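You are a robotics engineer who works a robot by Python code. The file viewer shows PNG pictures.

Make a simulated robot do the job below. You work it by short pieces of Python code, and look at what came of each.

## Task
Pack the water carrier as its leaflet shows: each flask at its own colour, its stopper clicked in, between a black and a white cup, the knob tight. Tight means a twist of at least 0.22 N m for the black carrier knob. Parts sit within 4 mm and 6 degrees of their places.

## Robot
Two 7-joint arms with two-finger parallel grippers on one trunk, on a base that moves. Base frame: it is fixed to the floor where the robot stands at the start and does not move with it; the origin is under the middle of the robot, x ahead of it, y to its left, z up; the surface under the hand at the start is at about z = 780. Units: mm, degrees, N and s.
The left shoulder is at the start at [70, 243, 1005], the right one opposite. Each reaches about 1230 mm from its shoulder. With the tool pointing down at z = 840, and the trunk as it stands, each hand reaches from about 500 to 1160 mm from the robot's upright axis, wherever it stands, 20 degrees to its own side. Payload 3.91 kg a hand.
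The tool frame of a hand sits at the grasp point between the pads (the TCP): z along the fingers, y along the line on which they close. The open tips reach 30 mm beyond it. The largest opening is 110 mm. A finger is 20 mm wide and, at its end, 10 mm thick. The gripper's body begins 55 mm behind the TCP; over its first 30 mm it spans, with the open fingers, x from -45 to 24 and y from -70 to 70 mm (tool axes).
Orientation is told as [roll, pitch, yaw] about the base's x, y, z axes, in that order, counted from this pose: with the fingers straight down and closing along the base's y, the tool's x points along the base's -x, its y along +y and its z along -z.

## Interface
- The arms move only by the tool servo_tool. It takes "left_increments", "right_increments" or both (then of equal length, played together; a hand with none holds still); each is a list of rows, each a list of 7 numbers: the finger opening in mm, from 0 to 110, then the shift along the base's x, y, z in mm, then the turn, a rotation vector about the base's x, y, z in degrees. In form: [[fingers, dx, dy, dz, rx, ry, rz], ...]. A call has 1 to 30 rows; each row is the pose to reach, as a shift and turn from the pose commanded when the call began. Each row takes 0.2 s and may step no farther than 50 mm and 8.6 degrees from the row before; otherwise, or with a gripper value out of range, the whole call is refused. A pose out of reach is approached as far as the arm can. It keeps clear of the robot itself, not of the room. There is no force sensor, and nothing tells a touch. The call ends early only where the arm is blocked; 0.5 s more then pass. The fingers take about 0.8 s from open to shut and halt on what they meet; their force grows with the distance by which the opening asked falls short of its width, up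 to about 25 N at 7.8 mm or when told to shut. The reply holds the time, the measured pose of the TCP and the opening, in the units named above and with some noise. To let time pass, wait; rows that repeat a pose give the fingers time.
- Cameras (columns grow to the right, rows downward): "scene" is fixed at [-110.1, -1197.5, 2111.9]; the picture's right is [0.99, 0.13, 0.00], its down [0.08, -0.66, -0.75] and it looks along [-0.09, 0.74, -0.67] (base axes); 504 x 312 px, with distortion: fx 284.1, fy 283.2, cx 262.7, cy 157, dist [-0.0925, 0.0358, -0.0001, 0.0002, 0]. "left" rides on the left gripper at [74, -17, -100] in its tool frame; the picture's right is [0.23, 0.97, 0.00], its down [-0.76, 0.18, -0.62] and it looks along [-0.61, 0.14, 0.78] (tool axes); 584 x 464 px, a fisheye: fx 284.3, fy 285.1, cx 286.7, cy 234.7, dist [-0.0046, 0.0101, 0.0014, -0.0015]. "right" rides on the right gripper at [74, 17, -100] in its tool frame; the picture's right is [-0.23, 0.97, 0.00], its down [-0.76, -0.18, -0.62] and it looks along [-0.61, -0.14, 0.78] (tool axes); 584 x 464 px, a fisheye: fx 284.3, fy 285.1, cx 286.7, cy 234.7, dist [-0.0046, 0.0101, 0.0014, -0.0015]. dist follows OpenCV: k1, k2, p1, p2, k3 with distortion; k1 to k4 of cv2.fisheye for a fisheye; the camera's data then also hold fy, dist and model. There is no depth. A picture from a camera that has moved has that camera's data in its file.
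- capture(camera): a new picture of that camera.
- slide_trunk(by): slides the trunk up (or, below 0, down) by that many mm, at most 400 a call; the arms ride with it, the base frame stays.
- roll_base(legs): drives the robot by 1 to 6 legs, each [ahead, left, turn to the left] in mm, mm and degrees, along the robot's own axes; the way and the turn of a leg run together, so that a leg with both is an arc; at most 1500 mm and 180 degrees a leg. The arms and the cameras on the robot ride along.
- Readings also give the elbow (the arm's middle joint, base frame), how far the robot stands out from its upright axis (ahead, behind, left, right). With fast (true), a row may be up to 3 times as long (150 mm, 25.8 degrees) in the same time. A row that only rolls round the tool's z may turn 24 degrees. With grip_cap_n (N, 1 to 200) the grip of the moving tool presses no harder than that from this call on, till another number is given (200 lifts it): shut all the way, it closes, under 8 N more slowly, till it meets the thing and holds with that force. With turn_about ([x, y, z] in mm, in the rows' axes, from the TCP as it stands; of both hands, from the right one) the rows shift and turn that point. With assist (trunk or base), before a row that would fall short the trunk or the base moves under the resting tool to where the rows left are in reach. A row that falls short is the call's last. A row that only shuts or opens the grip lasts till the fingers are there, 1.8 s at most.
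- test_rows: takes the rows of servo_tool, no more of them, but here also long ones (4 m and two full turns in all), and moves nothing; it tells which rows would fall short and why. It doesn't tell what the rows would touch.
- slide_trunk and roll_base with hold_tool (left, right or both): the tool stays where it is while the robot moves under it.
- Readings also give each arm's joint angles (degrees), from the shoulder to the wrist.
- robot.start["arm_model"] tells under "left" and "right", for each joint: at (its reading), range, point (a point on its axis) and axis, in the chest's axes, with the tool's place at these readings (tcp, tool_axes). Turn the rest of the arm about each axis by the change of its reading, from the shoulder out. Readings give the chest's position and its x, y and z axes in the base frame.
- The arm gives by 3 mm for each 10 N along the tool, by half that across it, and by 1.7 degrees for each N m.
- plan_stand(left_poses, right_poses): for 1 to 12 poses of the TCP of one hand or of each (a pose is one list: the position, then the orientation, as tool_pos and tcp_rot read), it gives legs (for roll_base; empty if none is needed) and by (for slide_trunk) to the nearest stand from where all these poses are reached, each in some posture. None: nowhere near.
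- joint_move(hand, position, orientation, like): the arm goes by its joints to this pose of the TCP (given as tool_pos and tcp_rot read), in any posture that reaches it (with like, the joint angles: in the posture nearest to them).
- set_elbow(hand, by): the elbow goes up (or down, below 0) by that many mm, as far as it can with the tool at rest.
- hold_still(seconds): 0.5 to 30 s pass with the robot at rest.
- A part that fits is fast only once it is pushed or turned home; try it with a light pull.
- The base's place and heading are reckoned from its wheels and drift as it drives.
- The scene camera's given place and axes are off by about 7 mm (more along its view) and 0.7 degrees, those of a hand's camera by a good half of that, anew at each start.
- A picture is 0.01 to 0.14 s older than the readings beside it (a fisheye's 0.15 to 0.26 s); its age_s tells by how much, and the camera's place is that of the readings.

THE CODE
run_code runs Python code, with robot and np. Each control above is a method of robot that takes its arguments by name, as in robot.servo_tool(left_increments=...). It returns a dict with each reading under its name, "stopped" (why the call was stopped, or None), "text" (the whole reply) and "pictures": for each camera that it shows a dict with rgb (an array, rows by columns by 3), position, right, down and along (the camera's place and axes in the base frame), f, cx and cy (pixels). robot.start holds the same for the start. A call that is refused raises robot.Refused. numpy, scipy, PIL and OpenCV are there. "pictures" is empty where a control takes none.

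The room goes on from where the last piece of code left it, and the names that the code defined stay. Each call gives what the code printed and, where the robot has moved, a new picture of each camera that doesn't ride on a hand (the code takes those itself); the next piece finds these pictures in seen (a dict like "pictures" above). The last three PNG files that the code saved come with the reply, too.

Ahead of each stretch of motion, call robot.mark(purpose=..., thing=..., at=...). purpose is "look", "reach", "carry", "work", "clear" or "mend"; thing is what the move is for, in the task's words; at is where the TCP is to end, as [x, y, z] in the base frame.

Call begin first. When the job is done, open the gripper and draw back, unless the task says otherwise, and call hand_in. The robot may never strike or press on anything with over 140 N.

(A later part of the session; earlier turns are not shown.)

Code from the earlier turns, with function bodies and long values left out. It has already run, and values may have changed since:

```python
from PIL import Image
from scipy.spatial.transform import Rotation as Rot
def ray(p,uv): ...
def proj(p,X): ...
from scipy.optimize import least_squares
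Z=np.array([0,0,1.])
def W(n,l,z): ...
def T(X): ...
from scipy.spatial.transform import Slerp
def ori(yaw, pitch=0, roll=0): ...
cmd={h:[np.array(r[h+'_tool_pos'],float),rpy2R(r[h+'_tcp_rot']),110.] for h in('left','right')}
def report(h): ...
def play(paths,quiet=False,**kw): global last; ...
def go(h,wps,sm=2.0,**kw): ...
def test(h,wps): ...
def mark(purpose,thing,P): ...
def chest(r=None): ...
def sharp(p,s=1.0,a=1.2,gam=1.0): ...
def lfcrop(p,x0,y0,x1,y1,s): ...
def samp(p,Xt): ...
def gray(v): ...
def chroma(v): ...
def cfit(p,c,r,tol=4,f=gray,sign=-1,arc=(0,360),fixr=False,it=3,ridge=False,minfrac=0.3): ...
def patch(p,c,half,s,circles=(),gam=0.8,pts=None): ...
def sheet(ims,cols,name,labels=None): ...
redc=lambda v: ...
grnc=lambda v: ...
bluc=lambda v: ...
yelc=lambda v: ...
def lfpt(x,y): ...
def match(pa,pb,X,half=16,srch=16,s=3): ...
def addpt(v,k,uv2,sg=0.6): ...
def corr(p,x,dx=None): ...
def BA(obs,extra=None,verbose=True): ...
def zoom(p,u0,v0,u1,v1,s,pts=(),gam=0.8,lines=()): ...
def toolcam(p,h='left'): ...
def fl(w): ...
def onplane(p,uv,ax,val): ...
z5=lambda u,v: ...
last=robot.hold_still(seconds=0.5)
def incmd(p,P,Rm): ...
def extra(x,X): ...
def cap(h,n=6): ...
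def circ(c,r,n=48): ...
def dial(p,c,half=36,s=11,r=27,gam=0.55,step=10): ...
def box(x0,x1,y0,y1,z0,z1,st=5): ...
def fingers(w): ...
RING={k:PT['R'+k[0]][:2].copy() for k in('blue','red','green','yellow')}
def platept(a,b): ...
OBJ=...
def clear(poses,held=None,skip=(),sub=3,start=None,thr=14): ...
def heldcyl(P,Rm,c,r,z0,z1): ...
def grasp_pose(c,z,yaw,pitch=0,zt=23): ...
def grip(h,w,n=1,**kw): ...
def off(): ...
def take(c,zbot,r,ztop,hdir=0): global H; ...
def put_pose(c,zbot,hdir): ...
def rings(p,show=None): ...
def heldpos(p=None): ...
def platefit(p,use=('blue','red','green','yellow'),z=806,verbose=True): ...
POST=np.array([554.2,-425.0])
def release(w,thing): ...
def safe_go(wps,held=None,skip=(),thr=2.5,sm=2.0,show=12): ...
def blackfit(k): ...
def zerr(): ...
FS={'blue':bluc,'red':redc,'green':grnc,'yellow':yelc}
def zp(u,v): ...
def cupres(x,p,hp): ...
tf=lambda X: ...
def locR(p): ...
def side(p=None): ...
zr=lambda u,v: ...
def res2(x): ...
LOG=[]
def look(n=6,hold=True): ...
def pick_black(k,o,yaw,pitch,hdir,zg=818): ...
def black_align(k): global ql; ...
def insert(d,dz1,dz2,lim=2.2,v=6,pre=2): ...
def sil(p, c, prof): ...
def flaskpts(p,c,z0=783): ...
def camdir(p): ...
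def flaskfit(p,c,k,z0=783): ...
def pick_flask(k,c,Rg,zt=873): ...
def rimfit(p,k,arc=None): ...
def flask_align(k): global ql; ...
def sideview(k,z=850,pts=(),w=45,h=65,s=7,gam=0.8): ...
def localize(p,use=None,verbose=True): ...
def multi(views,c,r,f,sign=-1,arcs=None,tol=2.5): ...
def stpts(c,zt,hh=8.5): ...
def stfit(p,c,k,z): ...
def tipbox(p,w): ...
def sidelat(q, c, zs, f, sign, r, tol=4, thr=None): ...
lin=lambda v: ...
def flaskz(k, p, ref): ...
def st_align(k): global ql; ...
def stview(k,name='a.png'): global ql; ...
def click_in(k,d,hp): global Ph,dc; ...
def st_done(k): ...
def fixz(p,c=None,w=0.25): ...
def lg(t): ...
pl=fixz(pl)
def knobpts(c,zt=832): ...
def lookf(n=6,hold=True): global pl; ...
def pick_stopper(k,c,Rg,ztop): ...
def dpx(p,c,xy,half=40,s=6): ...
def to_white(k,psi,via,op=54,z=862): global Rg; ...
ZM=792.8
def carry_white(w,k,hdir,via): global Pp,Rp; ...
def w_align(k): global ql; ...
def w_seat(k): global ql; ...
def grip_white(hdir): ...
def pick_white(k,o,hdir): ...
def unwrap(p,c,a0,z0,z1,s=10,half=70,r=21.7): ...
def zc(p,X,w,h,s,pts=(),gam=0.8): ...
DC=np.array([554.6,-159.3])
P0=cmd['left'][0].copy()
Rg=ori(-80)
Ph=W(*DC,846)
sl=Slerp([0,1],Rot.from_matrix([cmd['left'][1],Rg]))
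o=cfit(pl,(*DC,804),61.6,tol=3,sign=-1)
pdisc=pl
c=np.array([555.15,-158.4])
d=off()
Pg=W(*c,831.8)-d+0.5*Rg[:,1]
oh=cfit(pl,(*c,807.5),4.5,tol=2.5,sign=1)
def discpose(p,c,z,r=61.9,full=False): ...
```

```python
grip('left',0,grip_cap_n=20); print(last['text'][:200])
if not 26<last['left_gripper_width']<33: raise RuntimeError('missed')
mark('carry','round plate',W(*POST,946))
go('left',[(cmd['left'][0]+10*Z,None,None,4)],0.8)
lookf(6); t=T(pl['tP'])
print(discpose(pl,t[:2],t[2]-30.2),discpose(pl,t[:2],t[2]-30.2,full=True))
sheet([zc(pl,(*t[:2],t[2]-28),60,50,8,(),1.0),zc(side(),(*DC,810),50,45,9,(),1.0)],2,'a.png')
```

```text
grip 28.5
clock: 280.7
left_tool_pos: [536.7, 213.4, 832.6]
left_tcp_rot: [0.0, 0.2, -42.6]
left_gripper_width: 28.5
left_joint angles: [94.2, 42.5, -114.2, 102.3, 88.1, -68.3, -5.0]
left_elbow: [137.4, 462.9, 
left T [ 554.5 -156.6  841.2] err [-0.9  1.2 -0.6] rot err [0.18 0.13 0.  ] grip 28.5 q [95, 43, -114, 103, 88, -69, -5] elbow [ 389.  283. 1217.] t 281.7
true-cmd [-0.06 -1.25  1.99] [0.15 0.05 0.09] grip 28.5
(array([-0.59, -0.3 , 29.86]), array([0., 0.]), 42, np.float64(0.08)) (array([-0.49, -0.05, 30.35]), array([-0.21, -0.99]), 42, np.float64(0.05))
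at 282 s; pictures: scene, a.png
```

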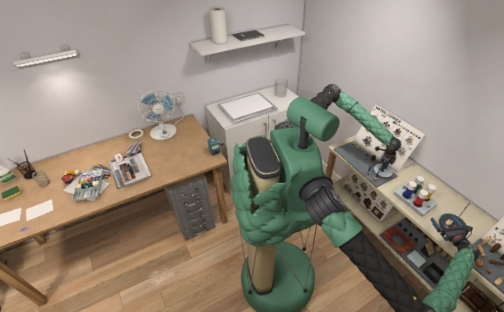

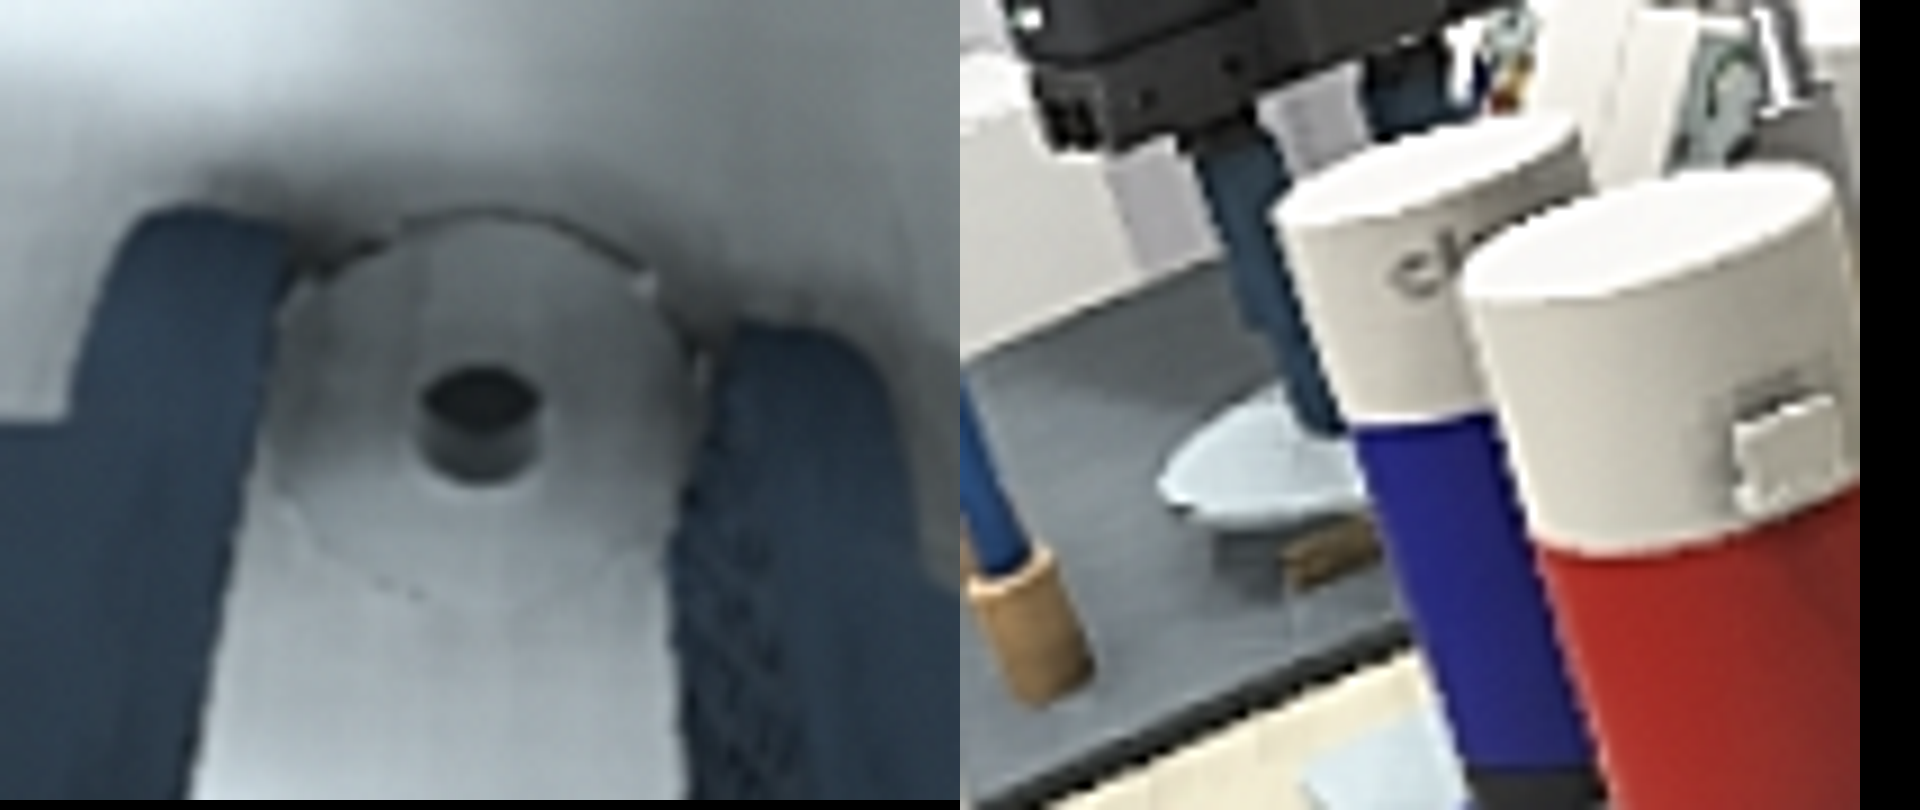

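```python
obs=[];ims=[]
for i,e in enumerate(LOG):
    p=e['l']; X=W(*POST,926.5); uv=proj(p,X); D=np.linalg.norm(X-p['position'])
    if i>=14 and D<170 and 20<uv[0]<560 and 12<uv[1]<270:
        try: q=localize(p,verbose=False)
        except Exception as ex: continue
        obs.append((i,q)); ims.append(zc(q,(*POST,922),20,20,9,circ([*POST,926.5],3.8,12)+circ([*POST,911.5],6,16),1.0))
print([i for i,q in obs])
sheet(ims,5,'a.png',[str(i) for i,q in obs])
```

```text
[14, 15, 19, 20, 35, 36, 37, 38, 42, 43, 44, 48, 49, 50, 60, 61, 64, 65, 68, 69, 72, 73, 74]
at 282 s; pictures: a.png
```

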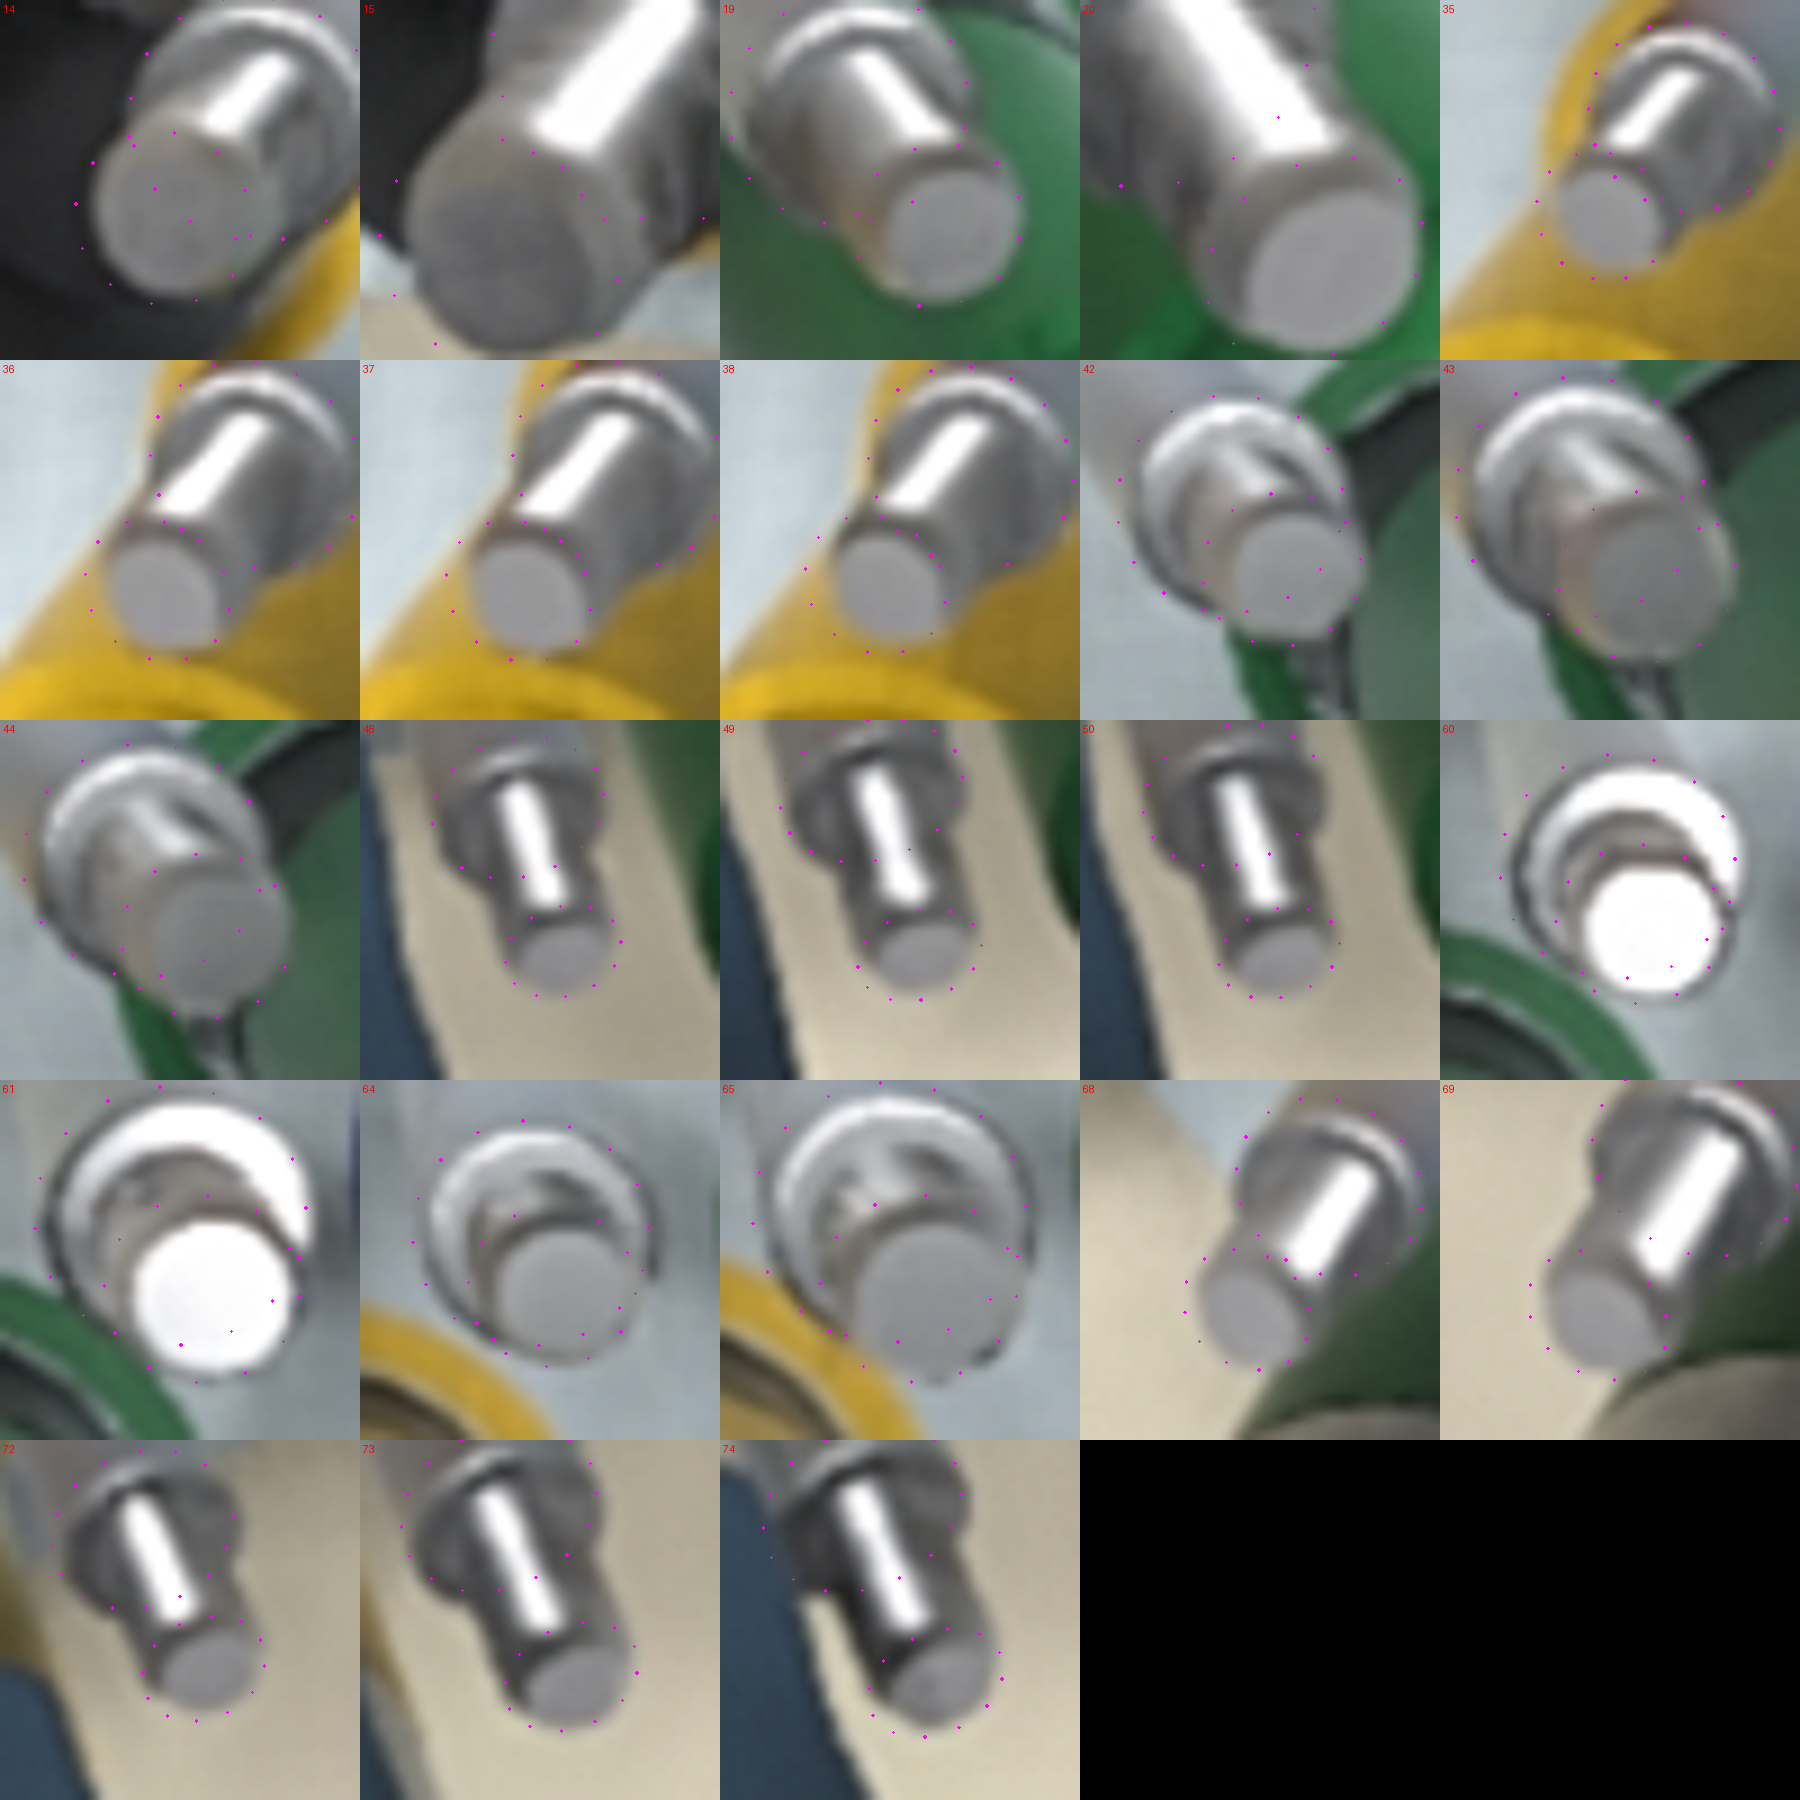

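```python
ST=np.array([554.3,-424.8]); 
for k in ('disc','boss'): OBJ.pop(k,None)
OBJ['rails']=[*DC,62,801]
t=T(pl['tP']); hc=heldcyl(pl['tP'],pl['tR'],t[:2],62,t[2]-34,t[2]-30)
HD=np.array([-0.55,-0.4,33.7])
P0=cmd['left'][0].copy(); Rp=ori(-25); Pp=W(*ST,930.5)-Rp@HD-W(0,0.6,0.8); sl=Slerp([0,1],Rot.from_matrix([cmd['left'][1],Rp]))
safe_go([(P0+W(0,0,30),None,None,16),(W(554,-190,940),sl(0.12).as_matrix(),None,28),(W(554,-280,982),sl(0.5).as_matrix(),None,30),(Pp+W(0,18,18),Rp,None,30),(Pp+W(0,0,9),Rp,None,14),(Pp,Rp,None,7)],hc,sm=2.0)
lookf(8); t=T(pl['tP']); print(discpose(pl,t[:2],t[2]-30.2,full=True))
q=side()
sheet([Image.fromarray(pl['rgb']).resize((934,742)),zc(q,(*ST,920),95,65,5,circ([*ST,926.5],3.7,12)+circ([*ST,t[2]-30.2],61.9,48),1.0)],2,'a.png')
```

```text
17 rows {('held', 'rails'): (8.1, 0)}
left T [ 553.9 -424.5  963.5] err [-0.   0.3  0.1] rot err [-0.04 -0.09  0.  ] grip 28.5 q [100, 18, -108, 86, 100, -75, 56] elbow [ 430.   59. 1276.] t 285.9
true-cmd [-0.62 -0.99 -0.33] [-0.02 -0.05  0.02] grip 28.5
(array([-0.75, -0.61, 30.7 ]), array([-0.44,  0.12]), 33, np.float64(0.1))
at 286 s; pictures: scene, a.png
```

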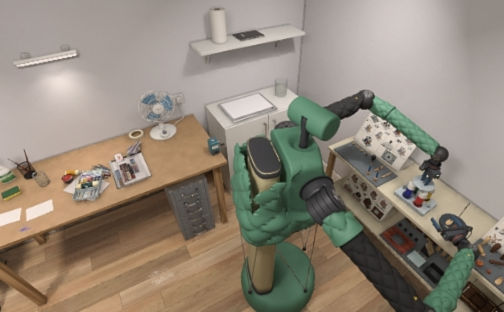

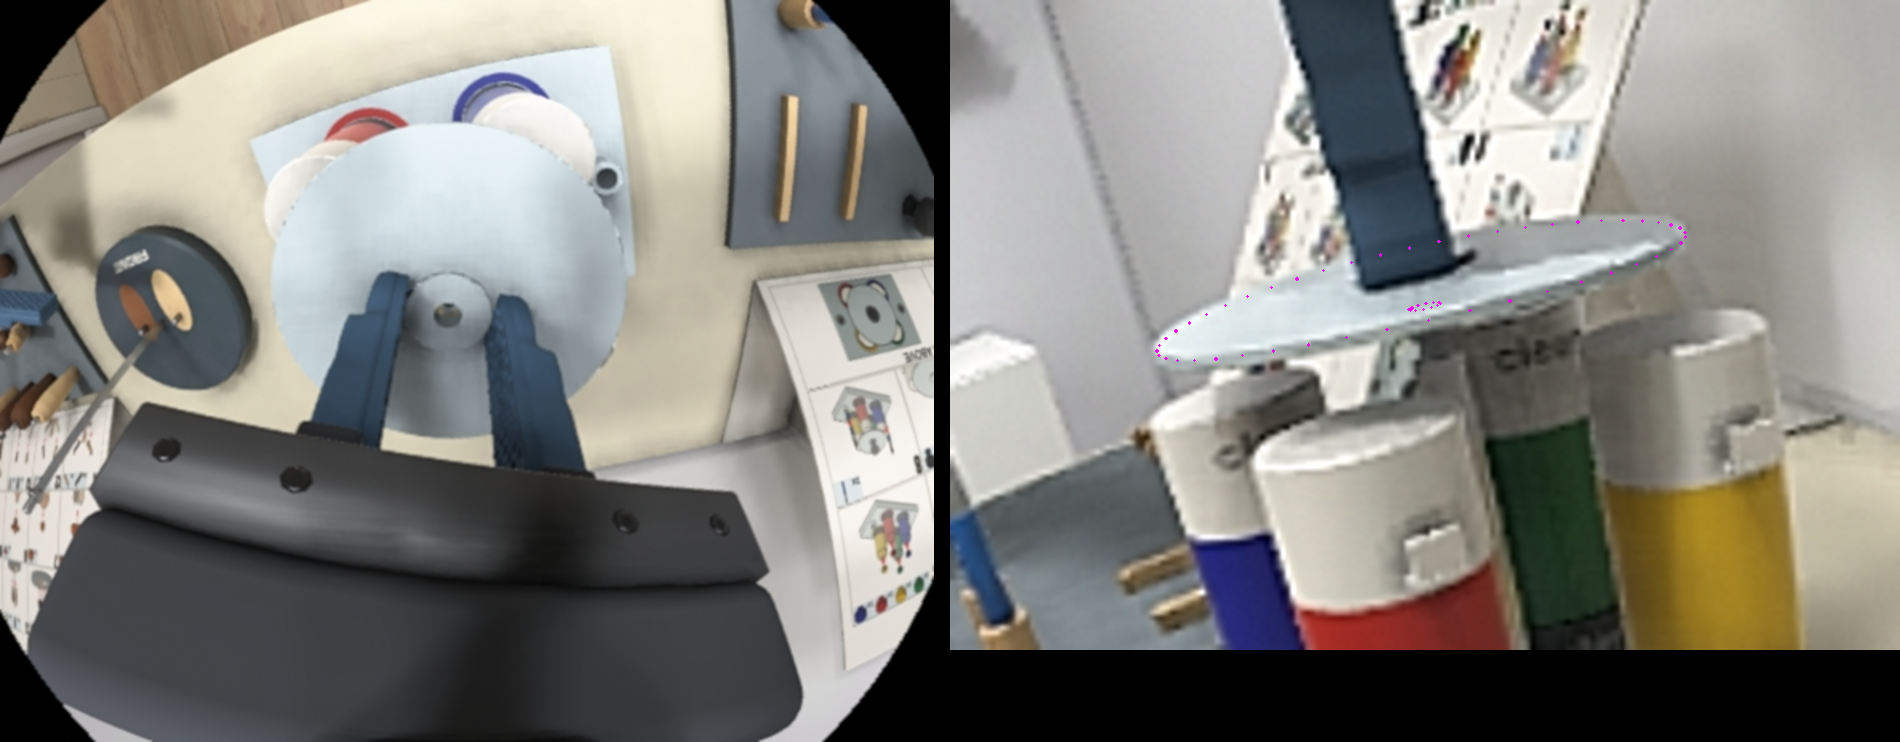

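```python
def localize2(p,arcs):
    UV=[];C=[];used=[]
    for k,arc in arcs.items():
        o=cfit(p,(*RING[k],806),28.5,tol=3.5,f=FS[k],sign=-1,minfrac=0.6,fixr=True,arc=arc)
        if o is None: continue
        pts=o['pts']; rr=np.linalg.norm(pts-o['c'][:2],axis=1); good=np.abs(rr-28.5)<0.8
        UV+=[proj(p,W(*q,806)) for q in pts[good]]; C+=[RING[k]]*good.sum(); used.append((k[0],int(good.sum())))
    UV=np.array(UV);C=np.array(C); D=ray(p,UV)
    def f(x):
        d=Rot.from_rotvec(x[3:6],degrees=True).apply(D); o=p['position']+x[:3]
        X=T(o+d*((806-o[2])/d[:,2])[:,None])
        return np.r_[(np.linalg.norm(X[:,:2]-C,axis=1)-28.65-x[6])/0.5,x[:3]/[2,2,1.0],x[3:5]/0.12,x[5]/0.2,x[6]/0.1]
    s=least_squares(f,np.zeros(7)); x=s.x
    q=corr(p,np.zeros(6),x[:6]); dR=Rot.from_rotvec(x[3:6],degrees=True).as_matrix()
    q['tR']=dR@p['tR']; q['tP']=q['position']+dR@(p['tP']-p['position'])
    print(' localize',used,T(x[:3]).round(2),T(x[3:6]).round(2),'mad',(np.median(np.abs(s.fun[:-7]))*.5).round(2),'tool-cmd',T(q['tP']-cmd['left'][0]).round(2))
    return q
ql=localize2(pl,{'blue':(110,250),'red':(135,205)})
t=T(ql['tP']); oh=cfit(ql,(*t[:2],t[2]-26.7),4.5,tol=2,sign=1); print('hole',oh['c']-[*ST,0],oh['r'],oh['mad'])
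print('disc',T(ql['tP']+ql['tR']@HD)-[*ST,0])
pts=circ([*ST,926.5],2.95,24)+circ([*oh['c'][:2],t[2]-26.7],4.5,24)+circ([*oh['c'][:2],t[2]-33.7],4.5,24)
sheet([zc(ql,(*ST,933),18,18,24,pts,1.0),zc(ql,(490,-425,806),110,50,4,circ([*RING['blue'],806],28.6)+circ([*RING['red'],806],28.6),1.0)],2,'a.png')
```

```text
localize [('b', 27), ('r', 14)] [ 0.89  0.86 -0.  ] [ 0.01 -0.01  0.06] mad 0.06 tool-cmd [ 0.31 -0.03  0.6 ]
hole [  0.39455299  -0.64316931 937.30265642] 4.666324627269108 0.002604099196566345
disc [  0.33750395  -0.62927041 930.30286923]
at 286 s; pictures: a.png
```

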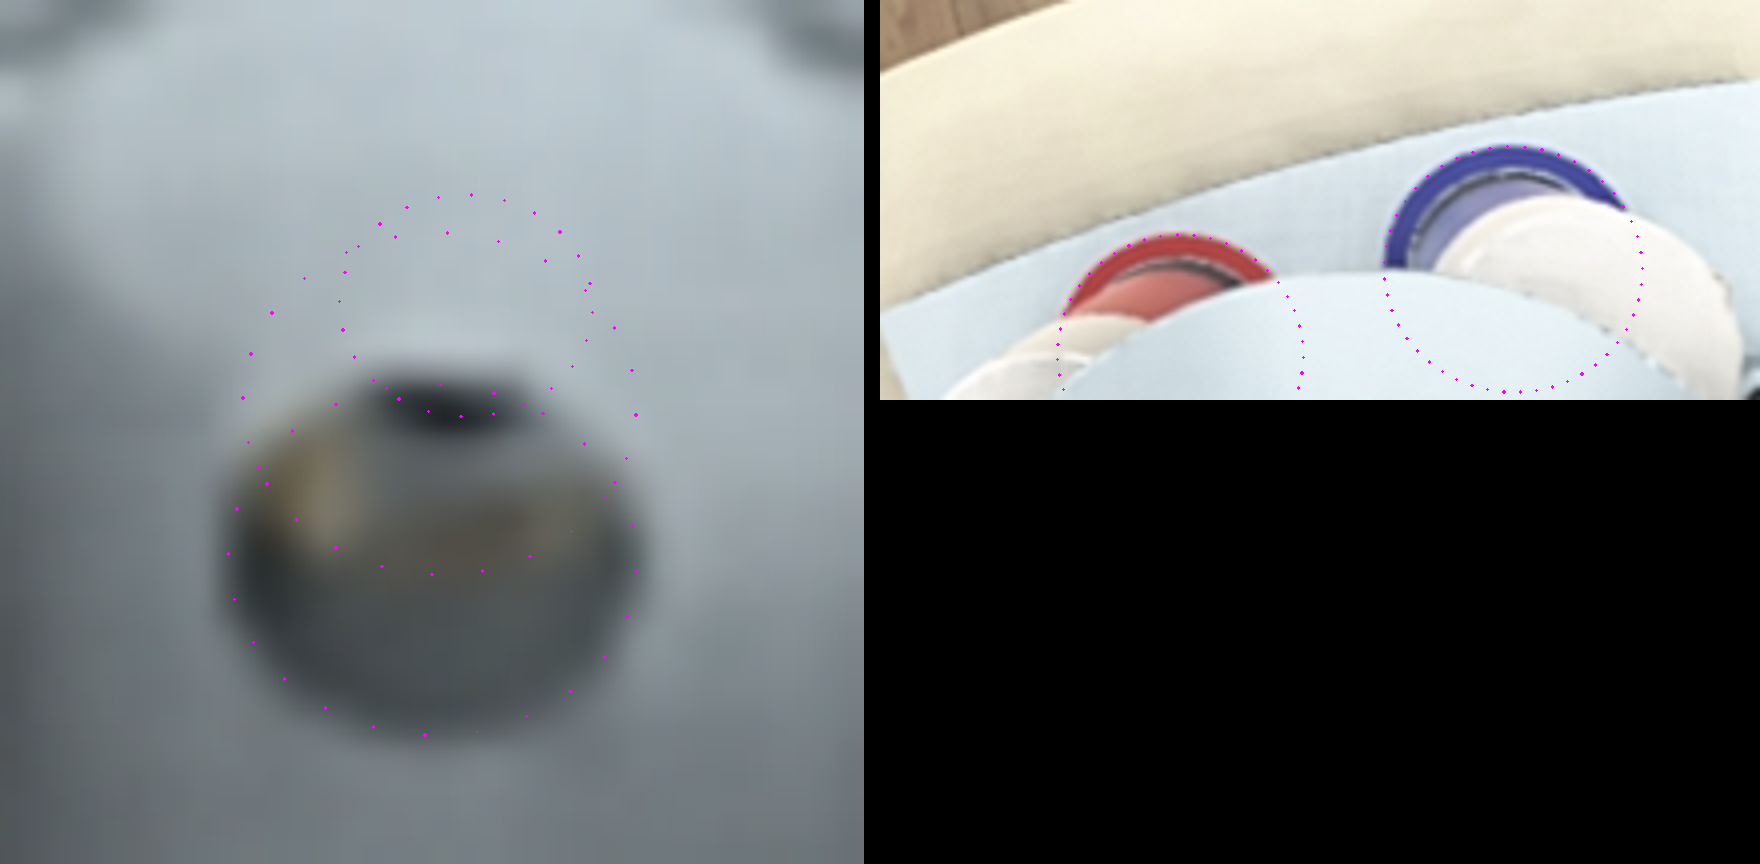

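```python
insert([-0.2,0.45],8.5,19.0,v=5,pre=1.5)
look(6); ql=localize2(pl,{'blue':(110,250),'red':(135,205)}); t=T(ql['tP']); print(t, discpose(ql,t[:2],t[2]-30.2,full=True))
q=side()
sheet([zc(ql,(*ST,920),50,45,8,(),1.0),zc(q,(*ST,905),95,65,5,circ([*ST,926.5],3.7,12)+circ([*ST,915.7],61.9,48),1.0)],2,'a.png')
```

```text
left T [ 554.5 -423.7  954.3] err [ 0.8  0.6 -0.6] rot err [-0.04 -0.09  0.  ] grip 28.5 q [99, 18, -108, 86, 99, -75, 56] elbow [ 432.   54. 1271.] t 287.4
left T [ 555.  -422.3  944.8] err [1.2 2.  0.4] rot err [-0.13 -0.05 -0.  ] grip 28.5 q [98, 18, -108, 86, 99, -75, 56] elbow [ 432.   56. 1268.] t 288.4
true-cmd [ 0.53 -1.29  2.55] [-0.07 -0.1   0.1 ] grip 28.5
 localize [('b', 26), ('r', 14)] [ 0.5   1.61 -0.42] [ 0.03 -0.01 -0.02] mad 0.08 tool-cmd [1.04 0.34 2.13]
[ 554.81216321 -424.01339669  946.52579481] (array([-0.78, -0.51, 31.96]), array([0.59, 1.05]), 31, np.float64(0.16))
at 289 s; pictures: scene, a.png
```

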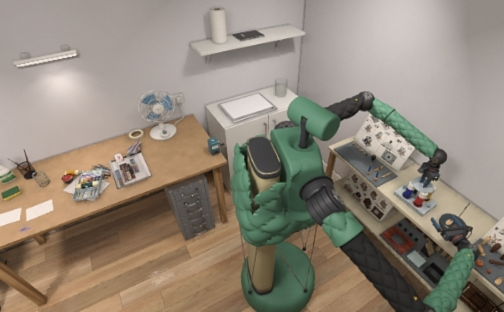

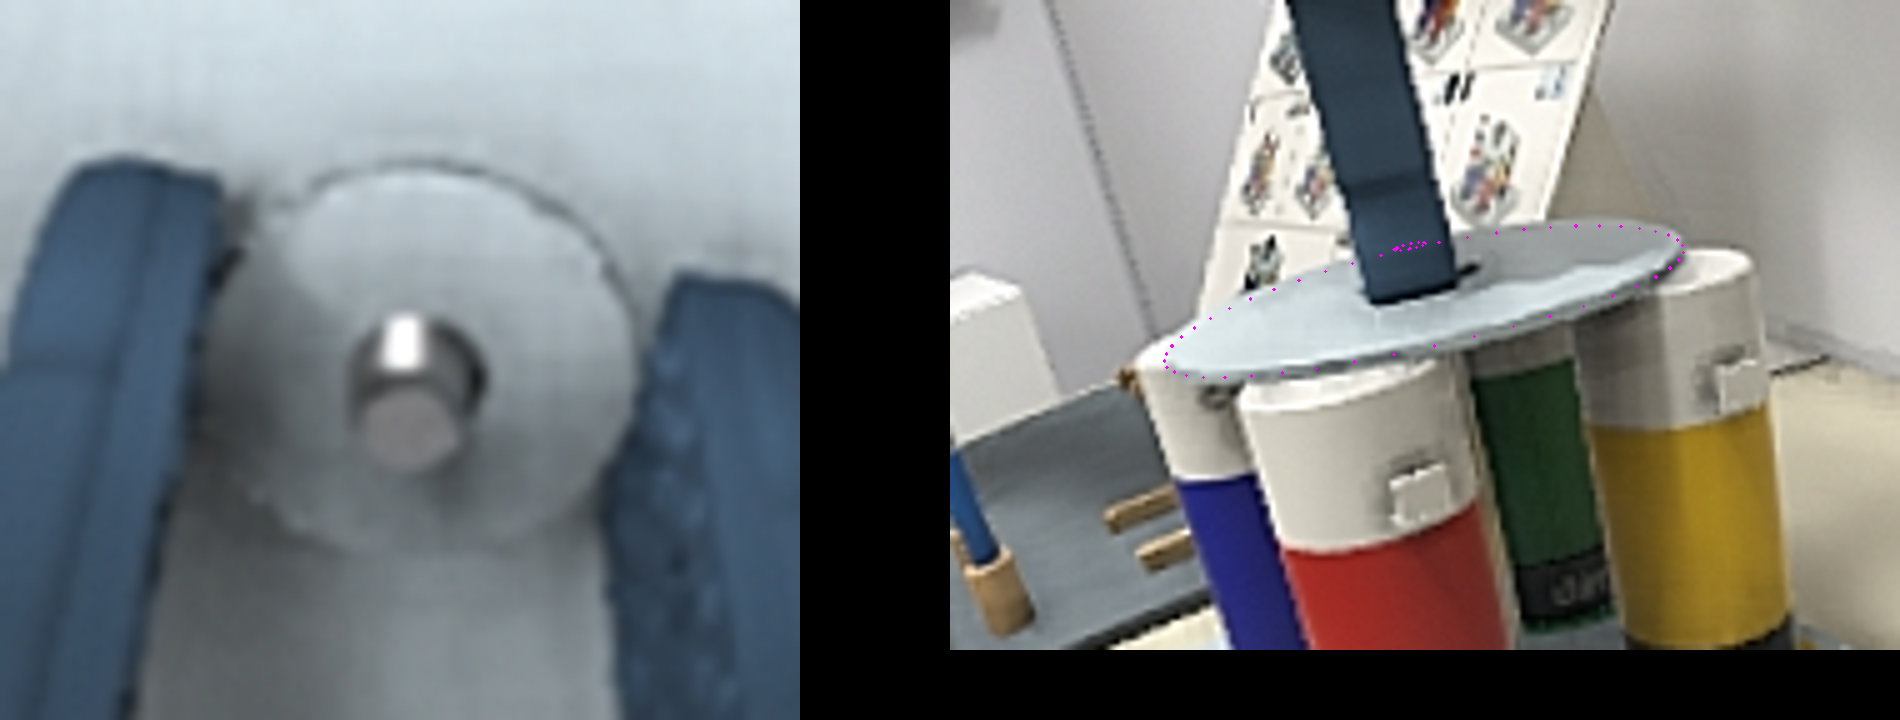

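```python
mark('clear','round plate',cmd['left'][0]+40*Z); grip('left',46,grip_cap_n=200)
OBJ['disc']=[*ST,62,916,911]; OBJ['boss']=[*ST,15,919.5,911]
KN=np.array([592,-33.])
ims=[];lab=[]
for i,e in enumerate(LOG):
    p=e['l']; X=W(*KN,815); uv=proj(p,X); D=np.linalg.norm(X-p['position'])
    if D<215 and 25<uv[0]<560 and 20<uv[1]<300:
        ims.append(zc(p,(*KN,812),45,45,5,circ([*KN,827],13,16)+circ([*KN,793],10,16),0.5)); lab.append(f"{i} {T(p['position']).round()}")
ims.append(zc(side(LOG[13]['r']),(*KN,812),18,18,12,circ([*KN,827],13,16)+circ([*KN,793],10,16),0.6)); lab.append('side')
sheet(ims,4,'a.png',lab)
```

```text
grip 46.5
at 290 s; pictures: scene, a.png
```

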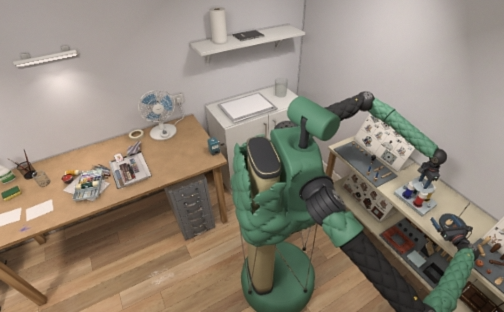

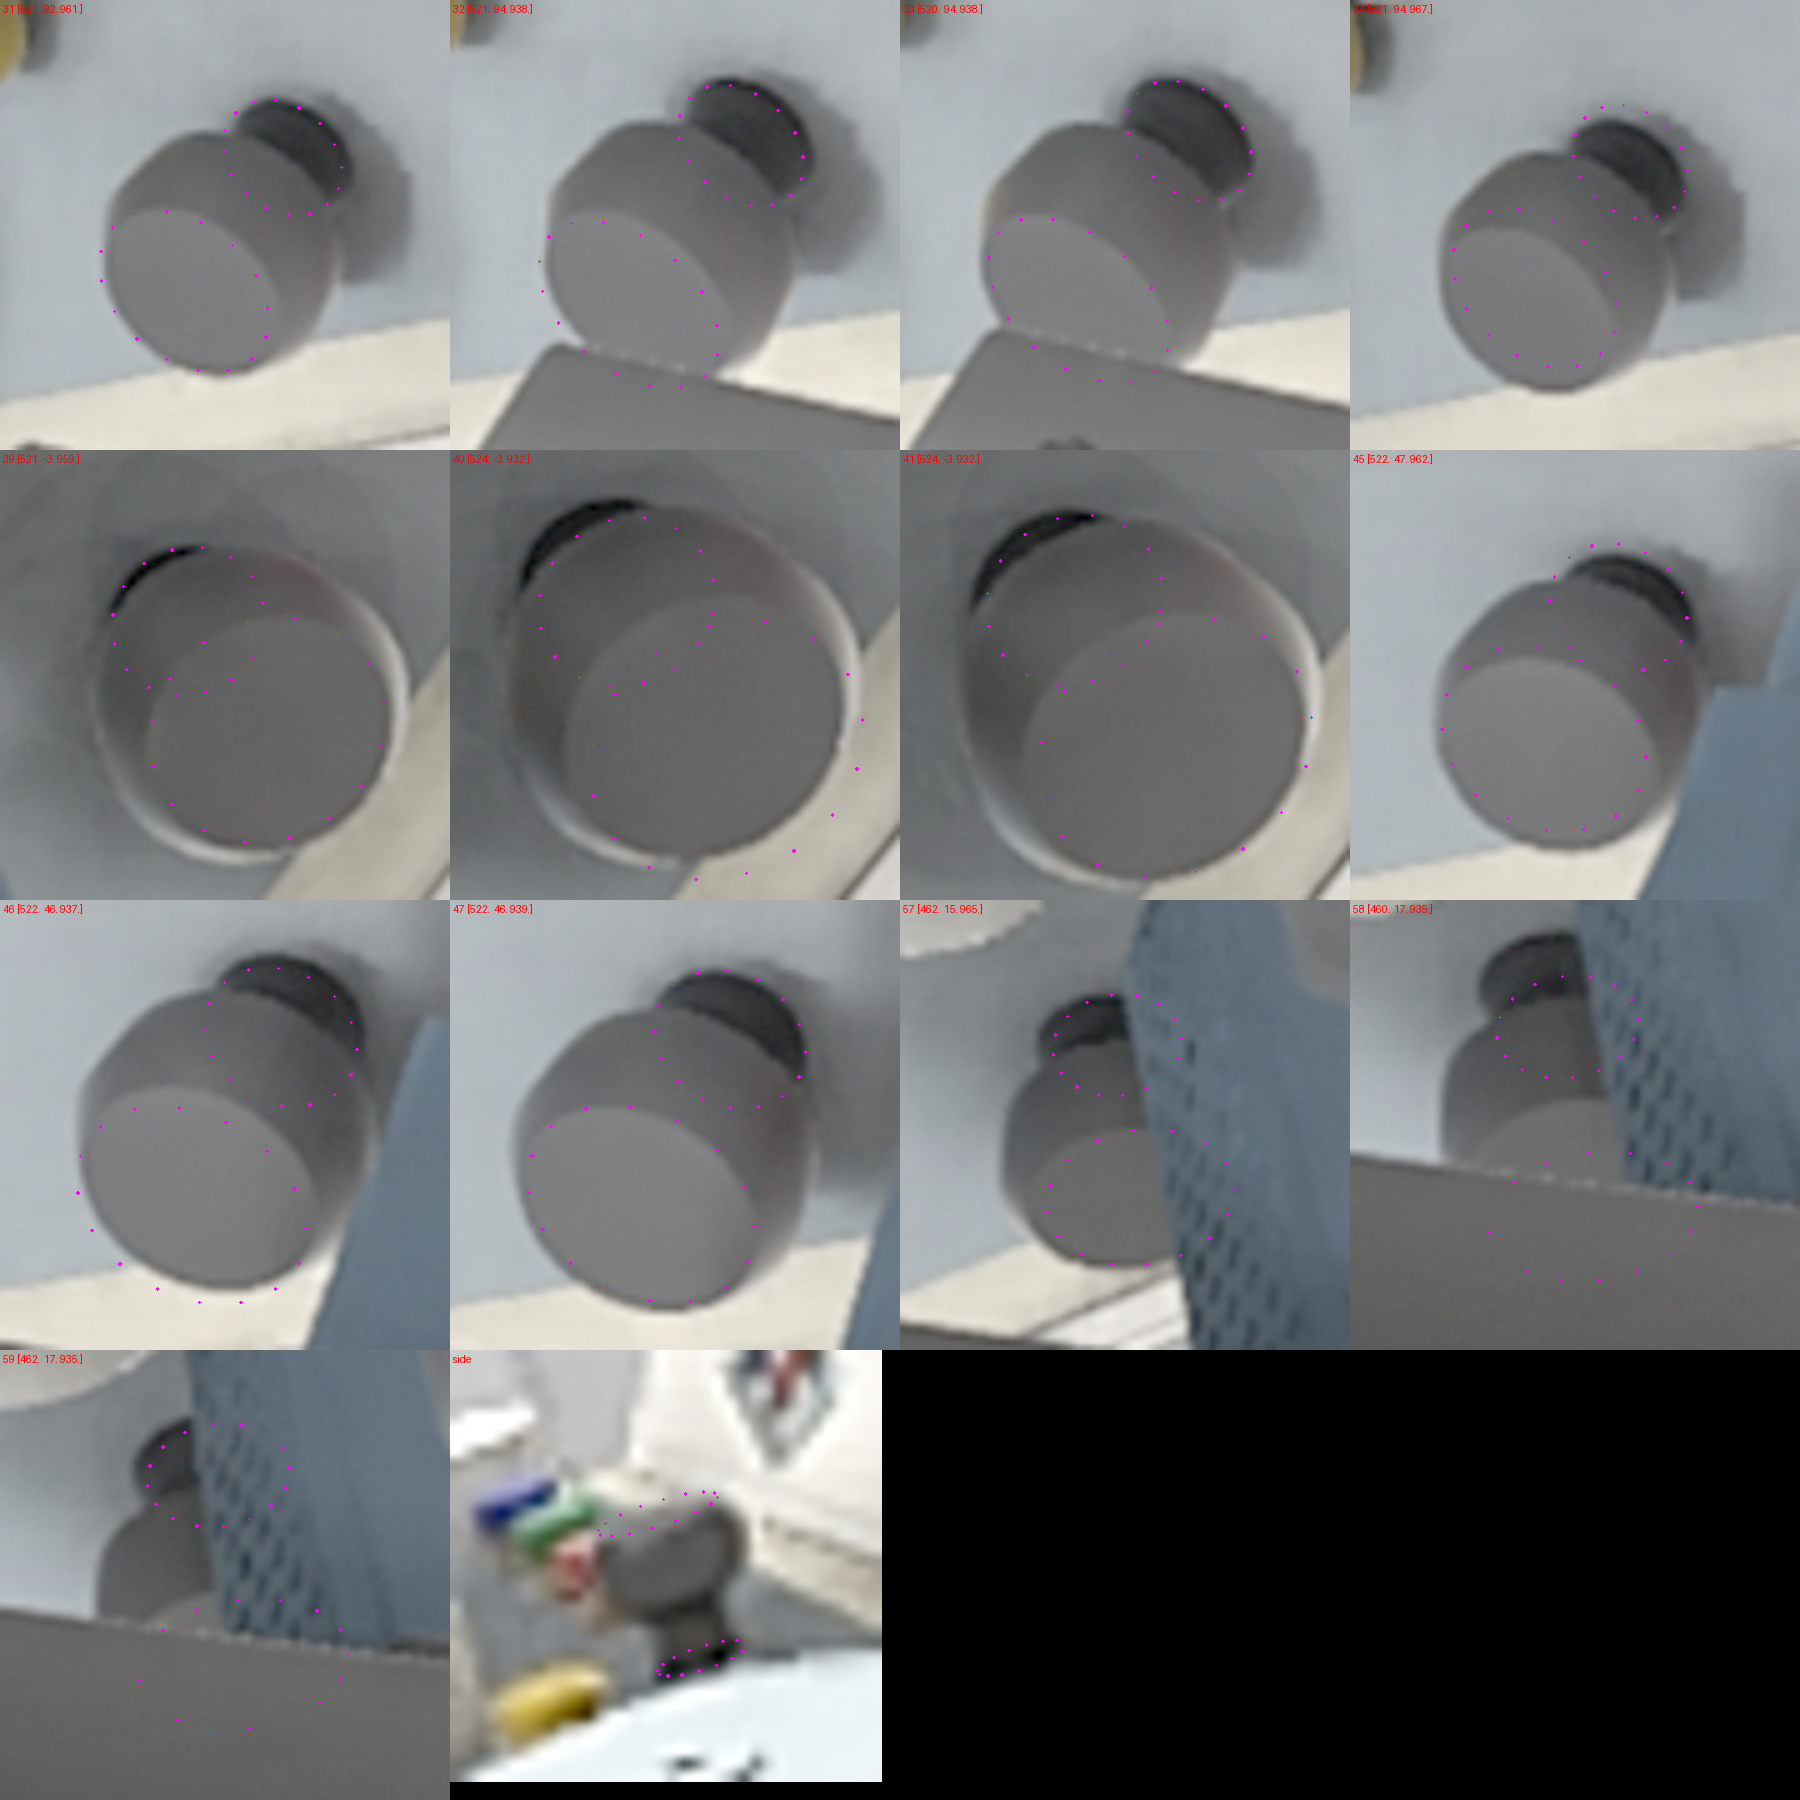

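```python
KN=np.array([592.5,-33.3]); OBJ['knob']=[*KN,17.3,827]
P0=cmd['left'][0].copy(); Rg=ori(30); Ph=W(*KN,866); sl=Slerp([0,1],Rot.from_matrix([cmd['left'][1],Rg]))
mark('reach','black carrier knob',W(*KN,836))
safe_go([(P0+W(0,0,24),None,None,20),(W(560,-350,978),sl(0.2).as_matrix(),46),(W(585,-110,940),sl(0.85).as_matrix(),46),(Ph+W(0,-6,26),Rg,46,38),(Ph,Rg,46,18)],sm=1.6,skip=('disc','boss'))
lookf(8); a=camdir(pl); pkn=pl
o=cfit(pl,(*KN,827),13.7,tol=2.5,sign=-1,arc=(a-60,a+60)); print(o['c'],o['r'],o['mad'])
sheet([zc(pl,(*KN,812),50,50,9,circ([*KN,827],13.7,24)+circ([*KN,793],10.5,24)+circ([*KN,822],17.2,24)+circ([*KN,812],17.2,24),0.5),zc(side(),(*ST,905),95,65,5,circ([*ST,926.5],3.7,12)+circ([*ST,915.7],61.9,48)+circ([*ST,919.3],14.5,24),1.0)],2,'a.png')
```

```text
14 rows {('fing', 'Wg'): (4.1, 0), ('fing', 'Wr'): (4.1, 0), ('fing', 'stud'): (10.5, 2), ('fing', 'knob'): (10.7, 13)}
left T [592.8 -34.9 866.7] err [ 0.3 -1.6  0.7] rot err [ 0.04  0.14 -0.  ] grip 46.4 q [101, 52, -120, 102, 92, -68, 93] elbow [ 346.  365. 1250.] t 293.4
true-cmd [-1.17  0.33  0.66] [0.11 0.04 0.07] grip 46.4
[591.9769598  -35.19979576 827.        ] 13.619041954127537 0.045567796419196505
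at 294 s; pictures: scene, a.png
```

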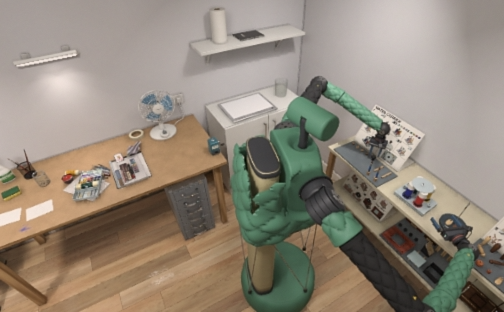

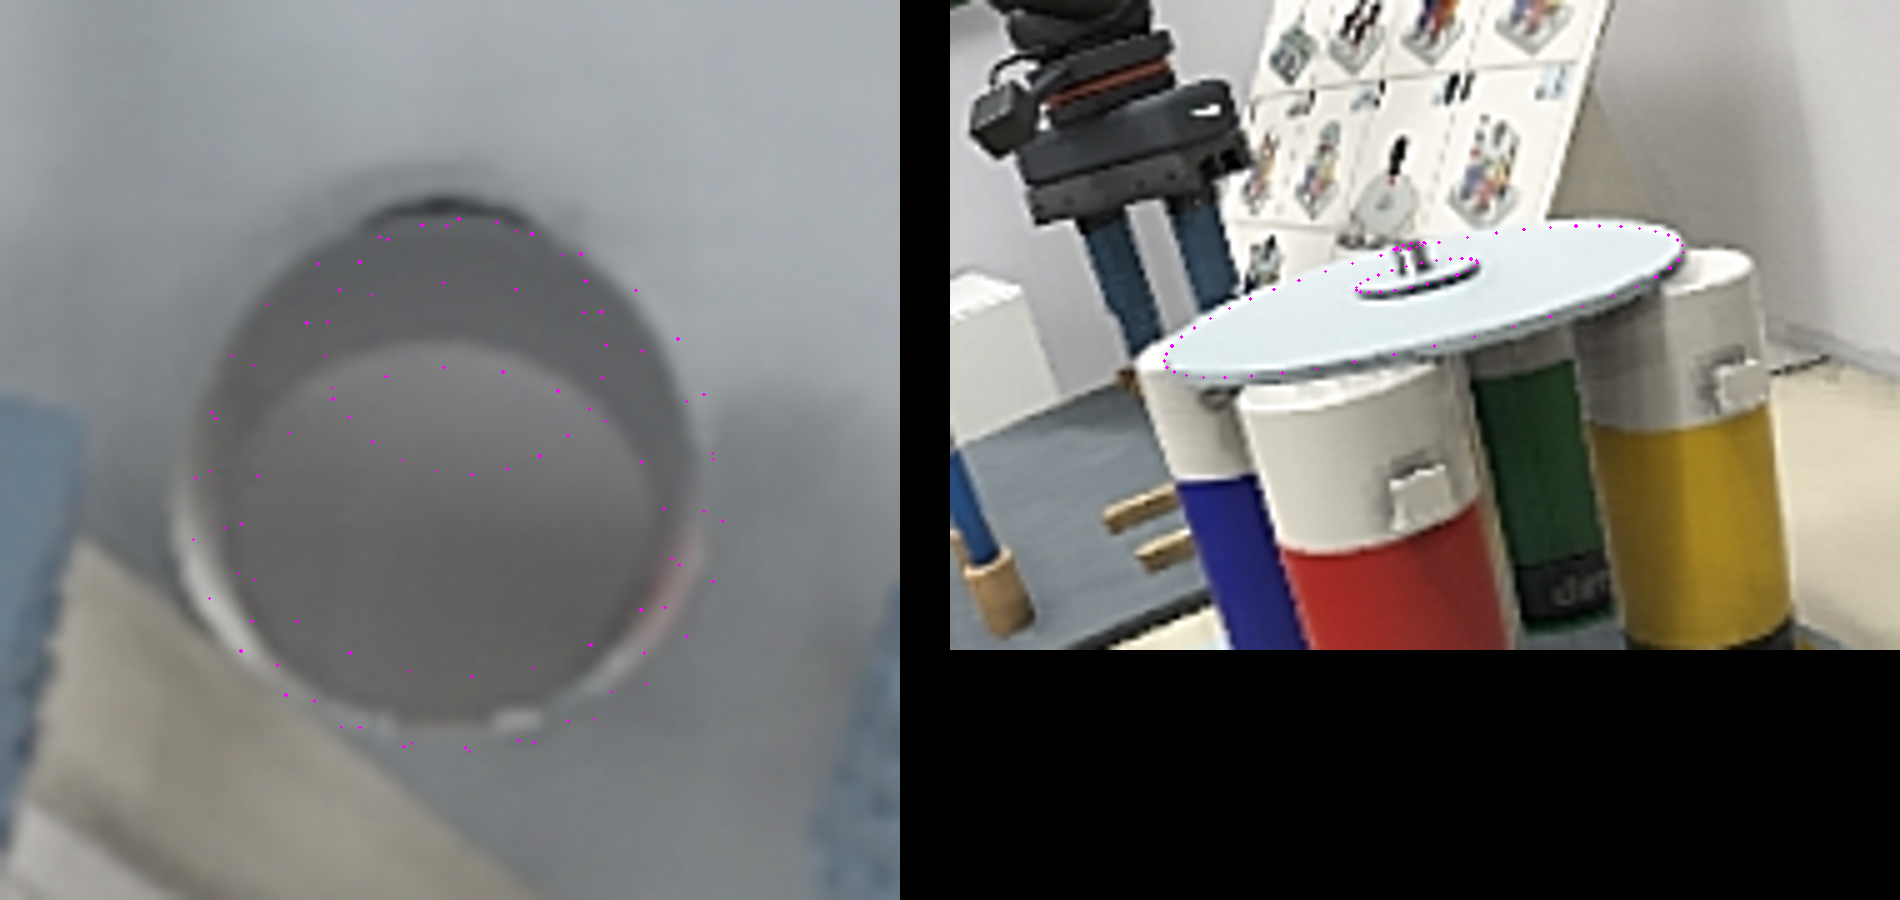

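```python
of=cfit(pl,(*o['c'][:2],ZM+0.3),10.5,tol=2,sign=1,arc=(a-35,a+45),fixr=True); print('foot',of['c'],of['mad'])
c=o['c'][:2]; d=off(); d[2]=0
go('left',[(W(*c,834.5)-d+0.5*Rg[:,1],Rg,None,14)],1.0)
if zerr()>2.5: raise RuntimeError('blocked')
grip('left',0); lookf(8); t=T(pl['tP']); a=camdir(pl)
o=cfit(pl,(*t[:2],827),13.65,tol=2.5,sign=-1,arc=(a-60,a+60),fixr=True); print('top',o['c'][:2]-t[:2],o['mad'])
of=cfit(pl,(*o['c'][:2],ZM+0.3),10.5,tol=2,sign=1,arc=(a-40,a+50),fixr=True); print('foot',of['c'][:2]-t[:2],of['mad'])
cc=o['c'][:2]; take(cc,ZM,17.3,827,0); pkg=pl
zc(pl,(*cc,812),55,55,9,circ([*cc,827],13.65,24)+circ([*cc,793],10.5,24)+circ([*cc,821],17.2,24),0.5).save('a.png')
```

```text
foot [591.80169167 -35.36938429 793.1       ] 0.05974111264684634
left T [593.4 -36.3 835.5] err [ 0.6 -1.2  1. ] rot err [ 0.07  0.27 -0.  ] grip 46.4 q [98, 51, -120, 101, 90, -66, 94] elbow [ 353.  359. 1233.] t 294.8
grip 33.5
true-cmd [ 0.53 -0.58  1.82] [ 0.02 -0.2   0.  ] grip 33.5
top [ 0.30081349 -0.51334963] 0.10968744303356281
foot [ 0.28212627 -0.37239881] 0.09832100176521852
in hand [ 0.07 -0.56 42.83]
at 297 s; pictures: scene, a.png
```

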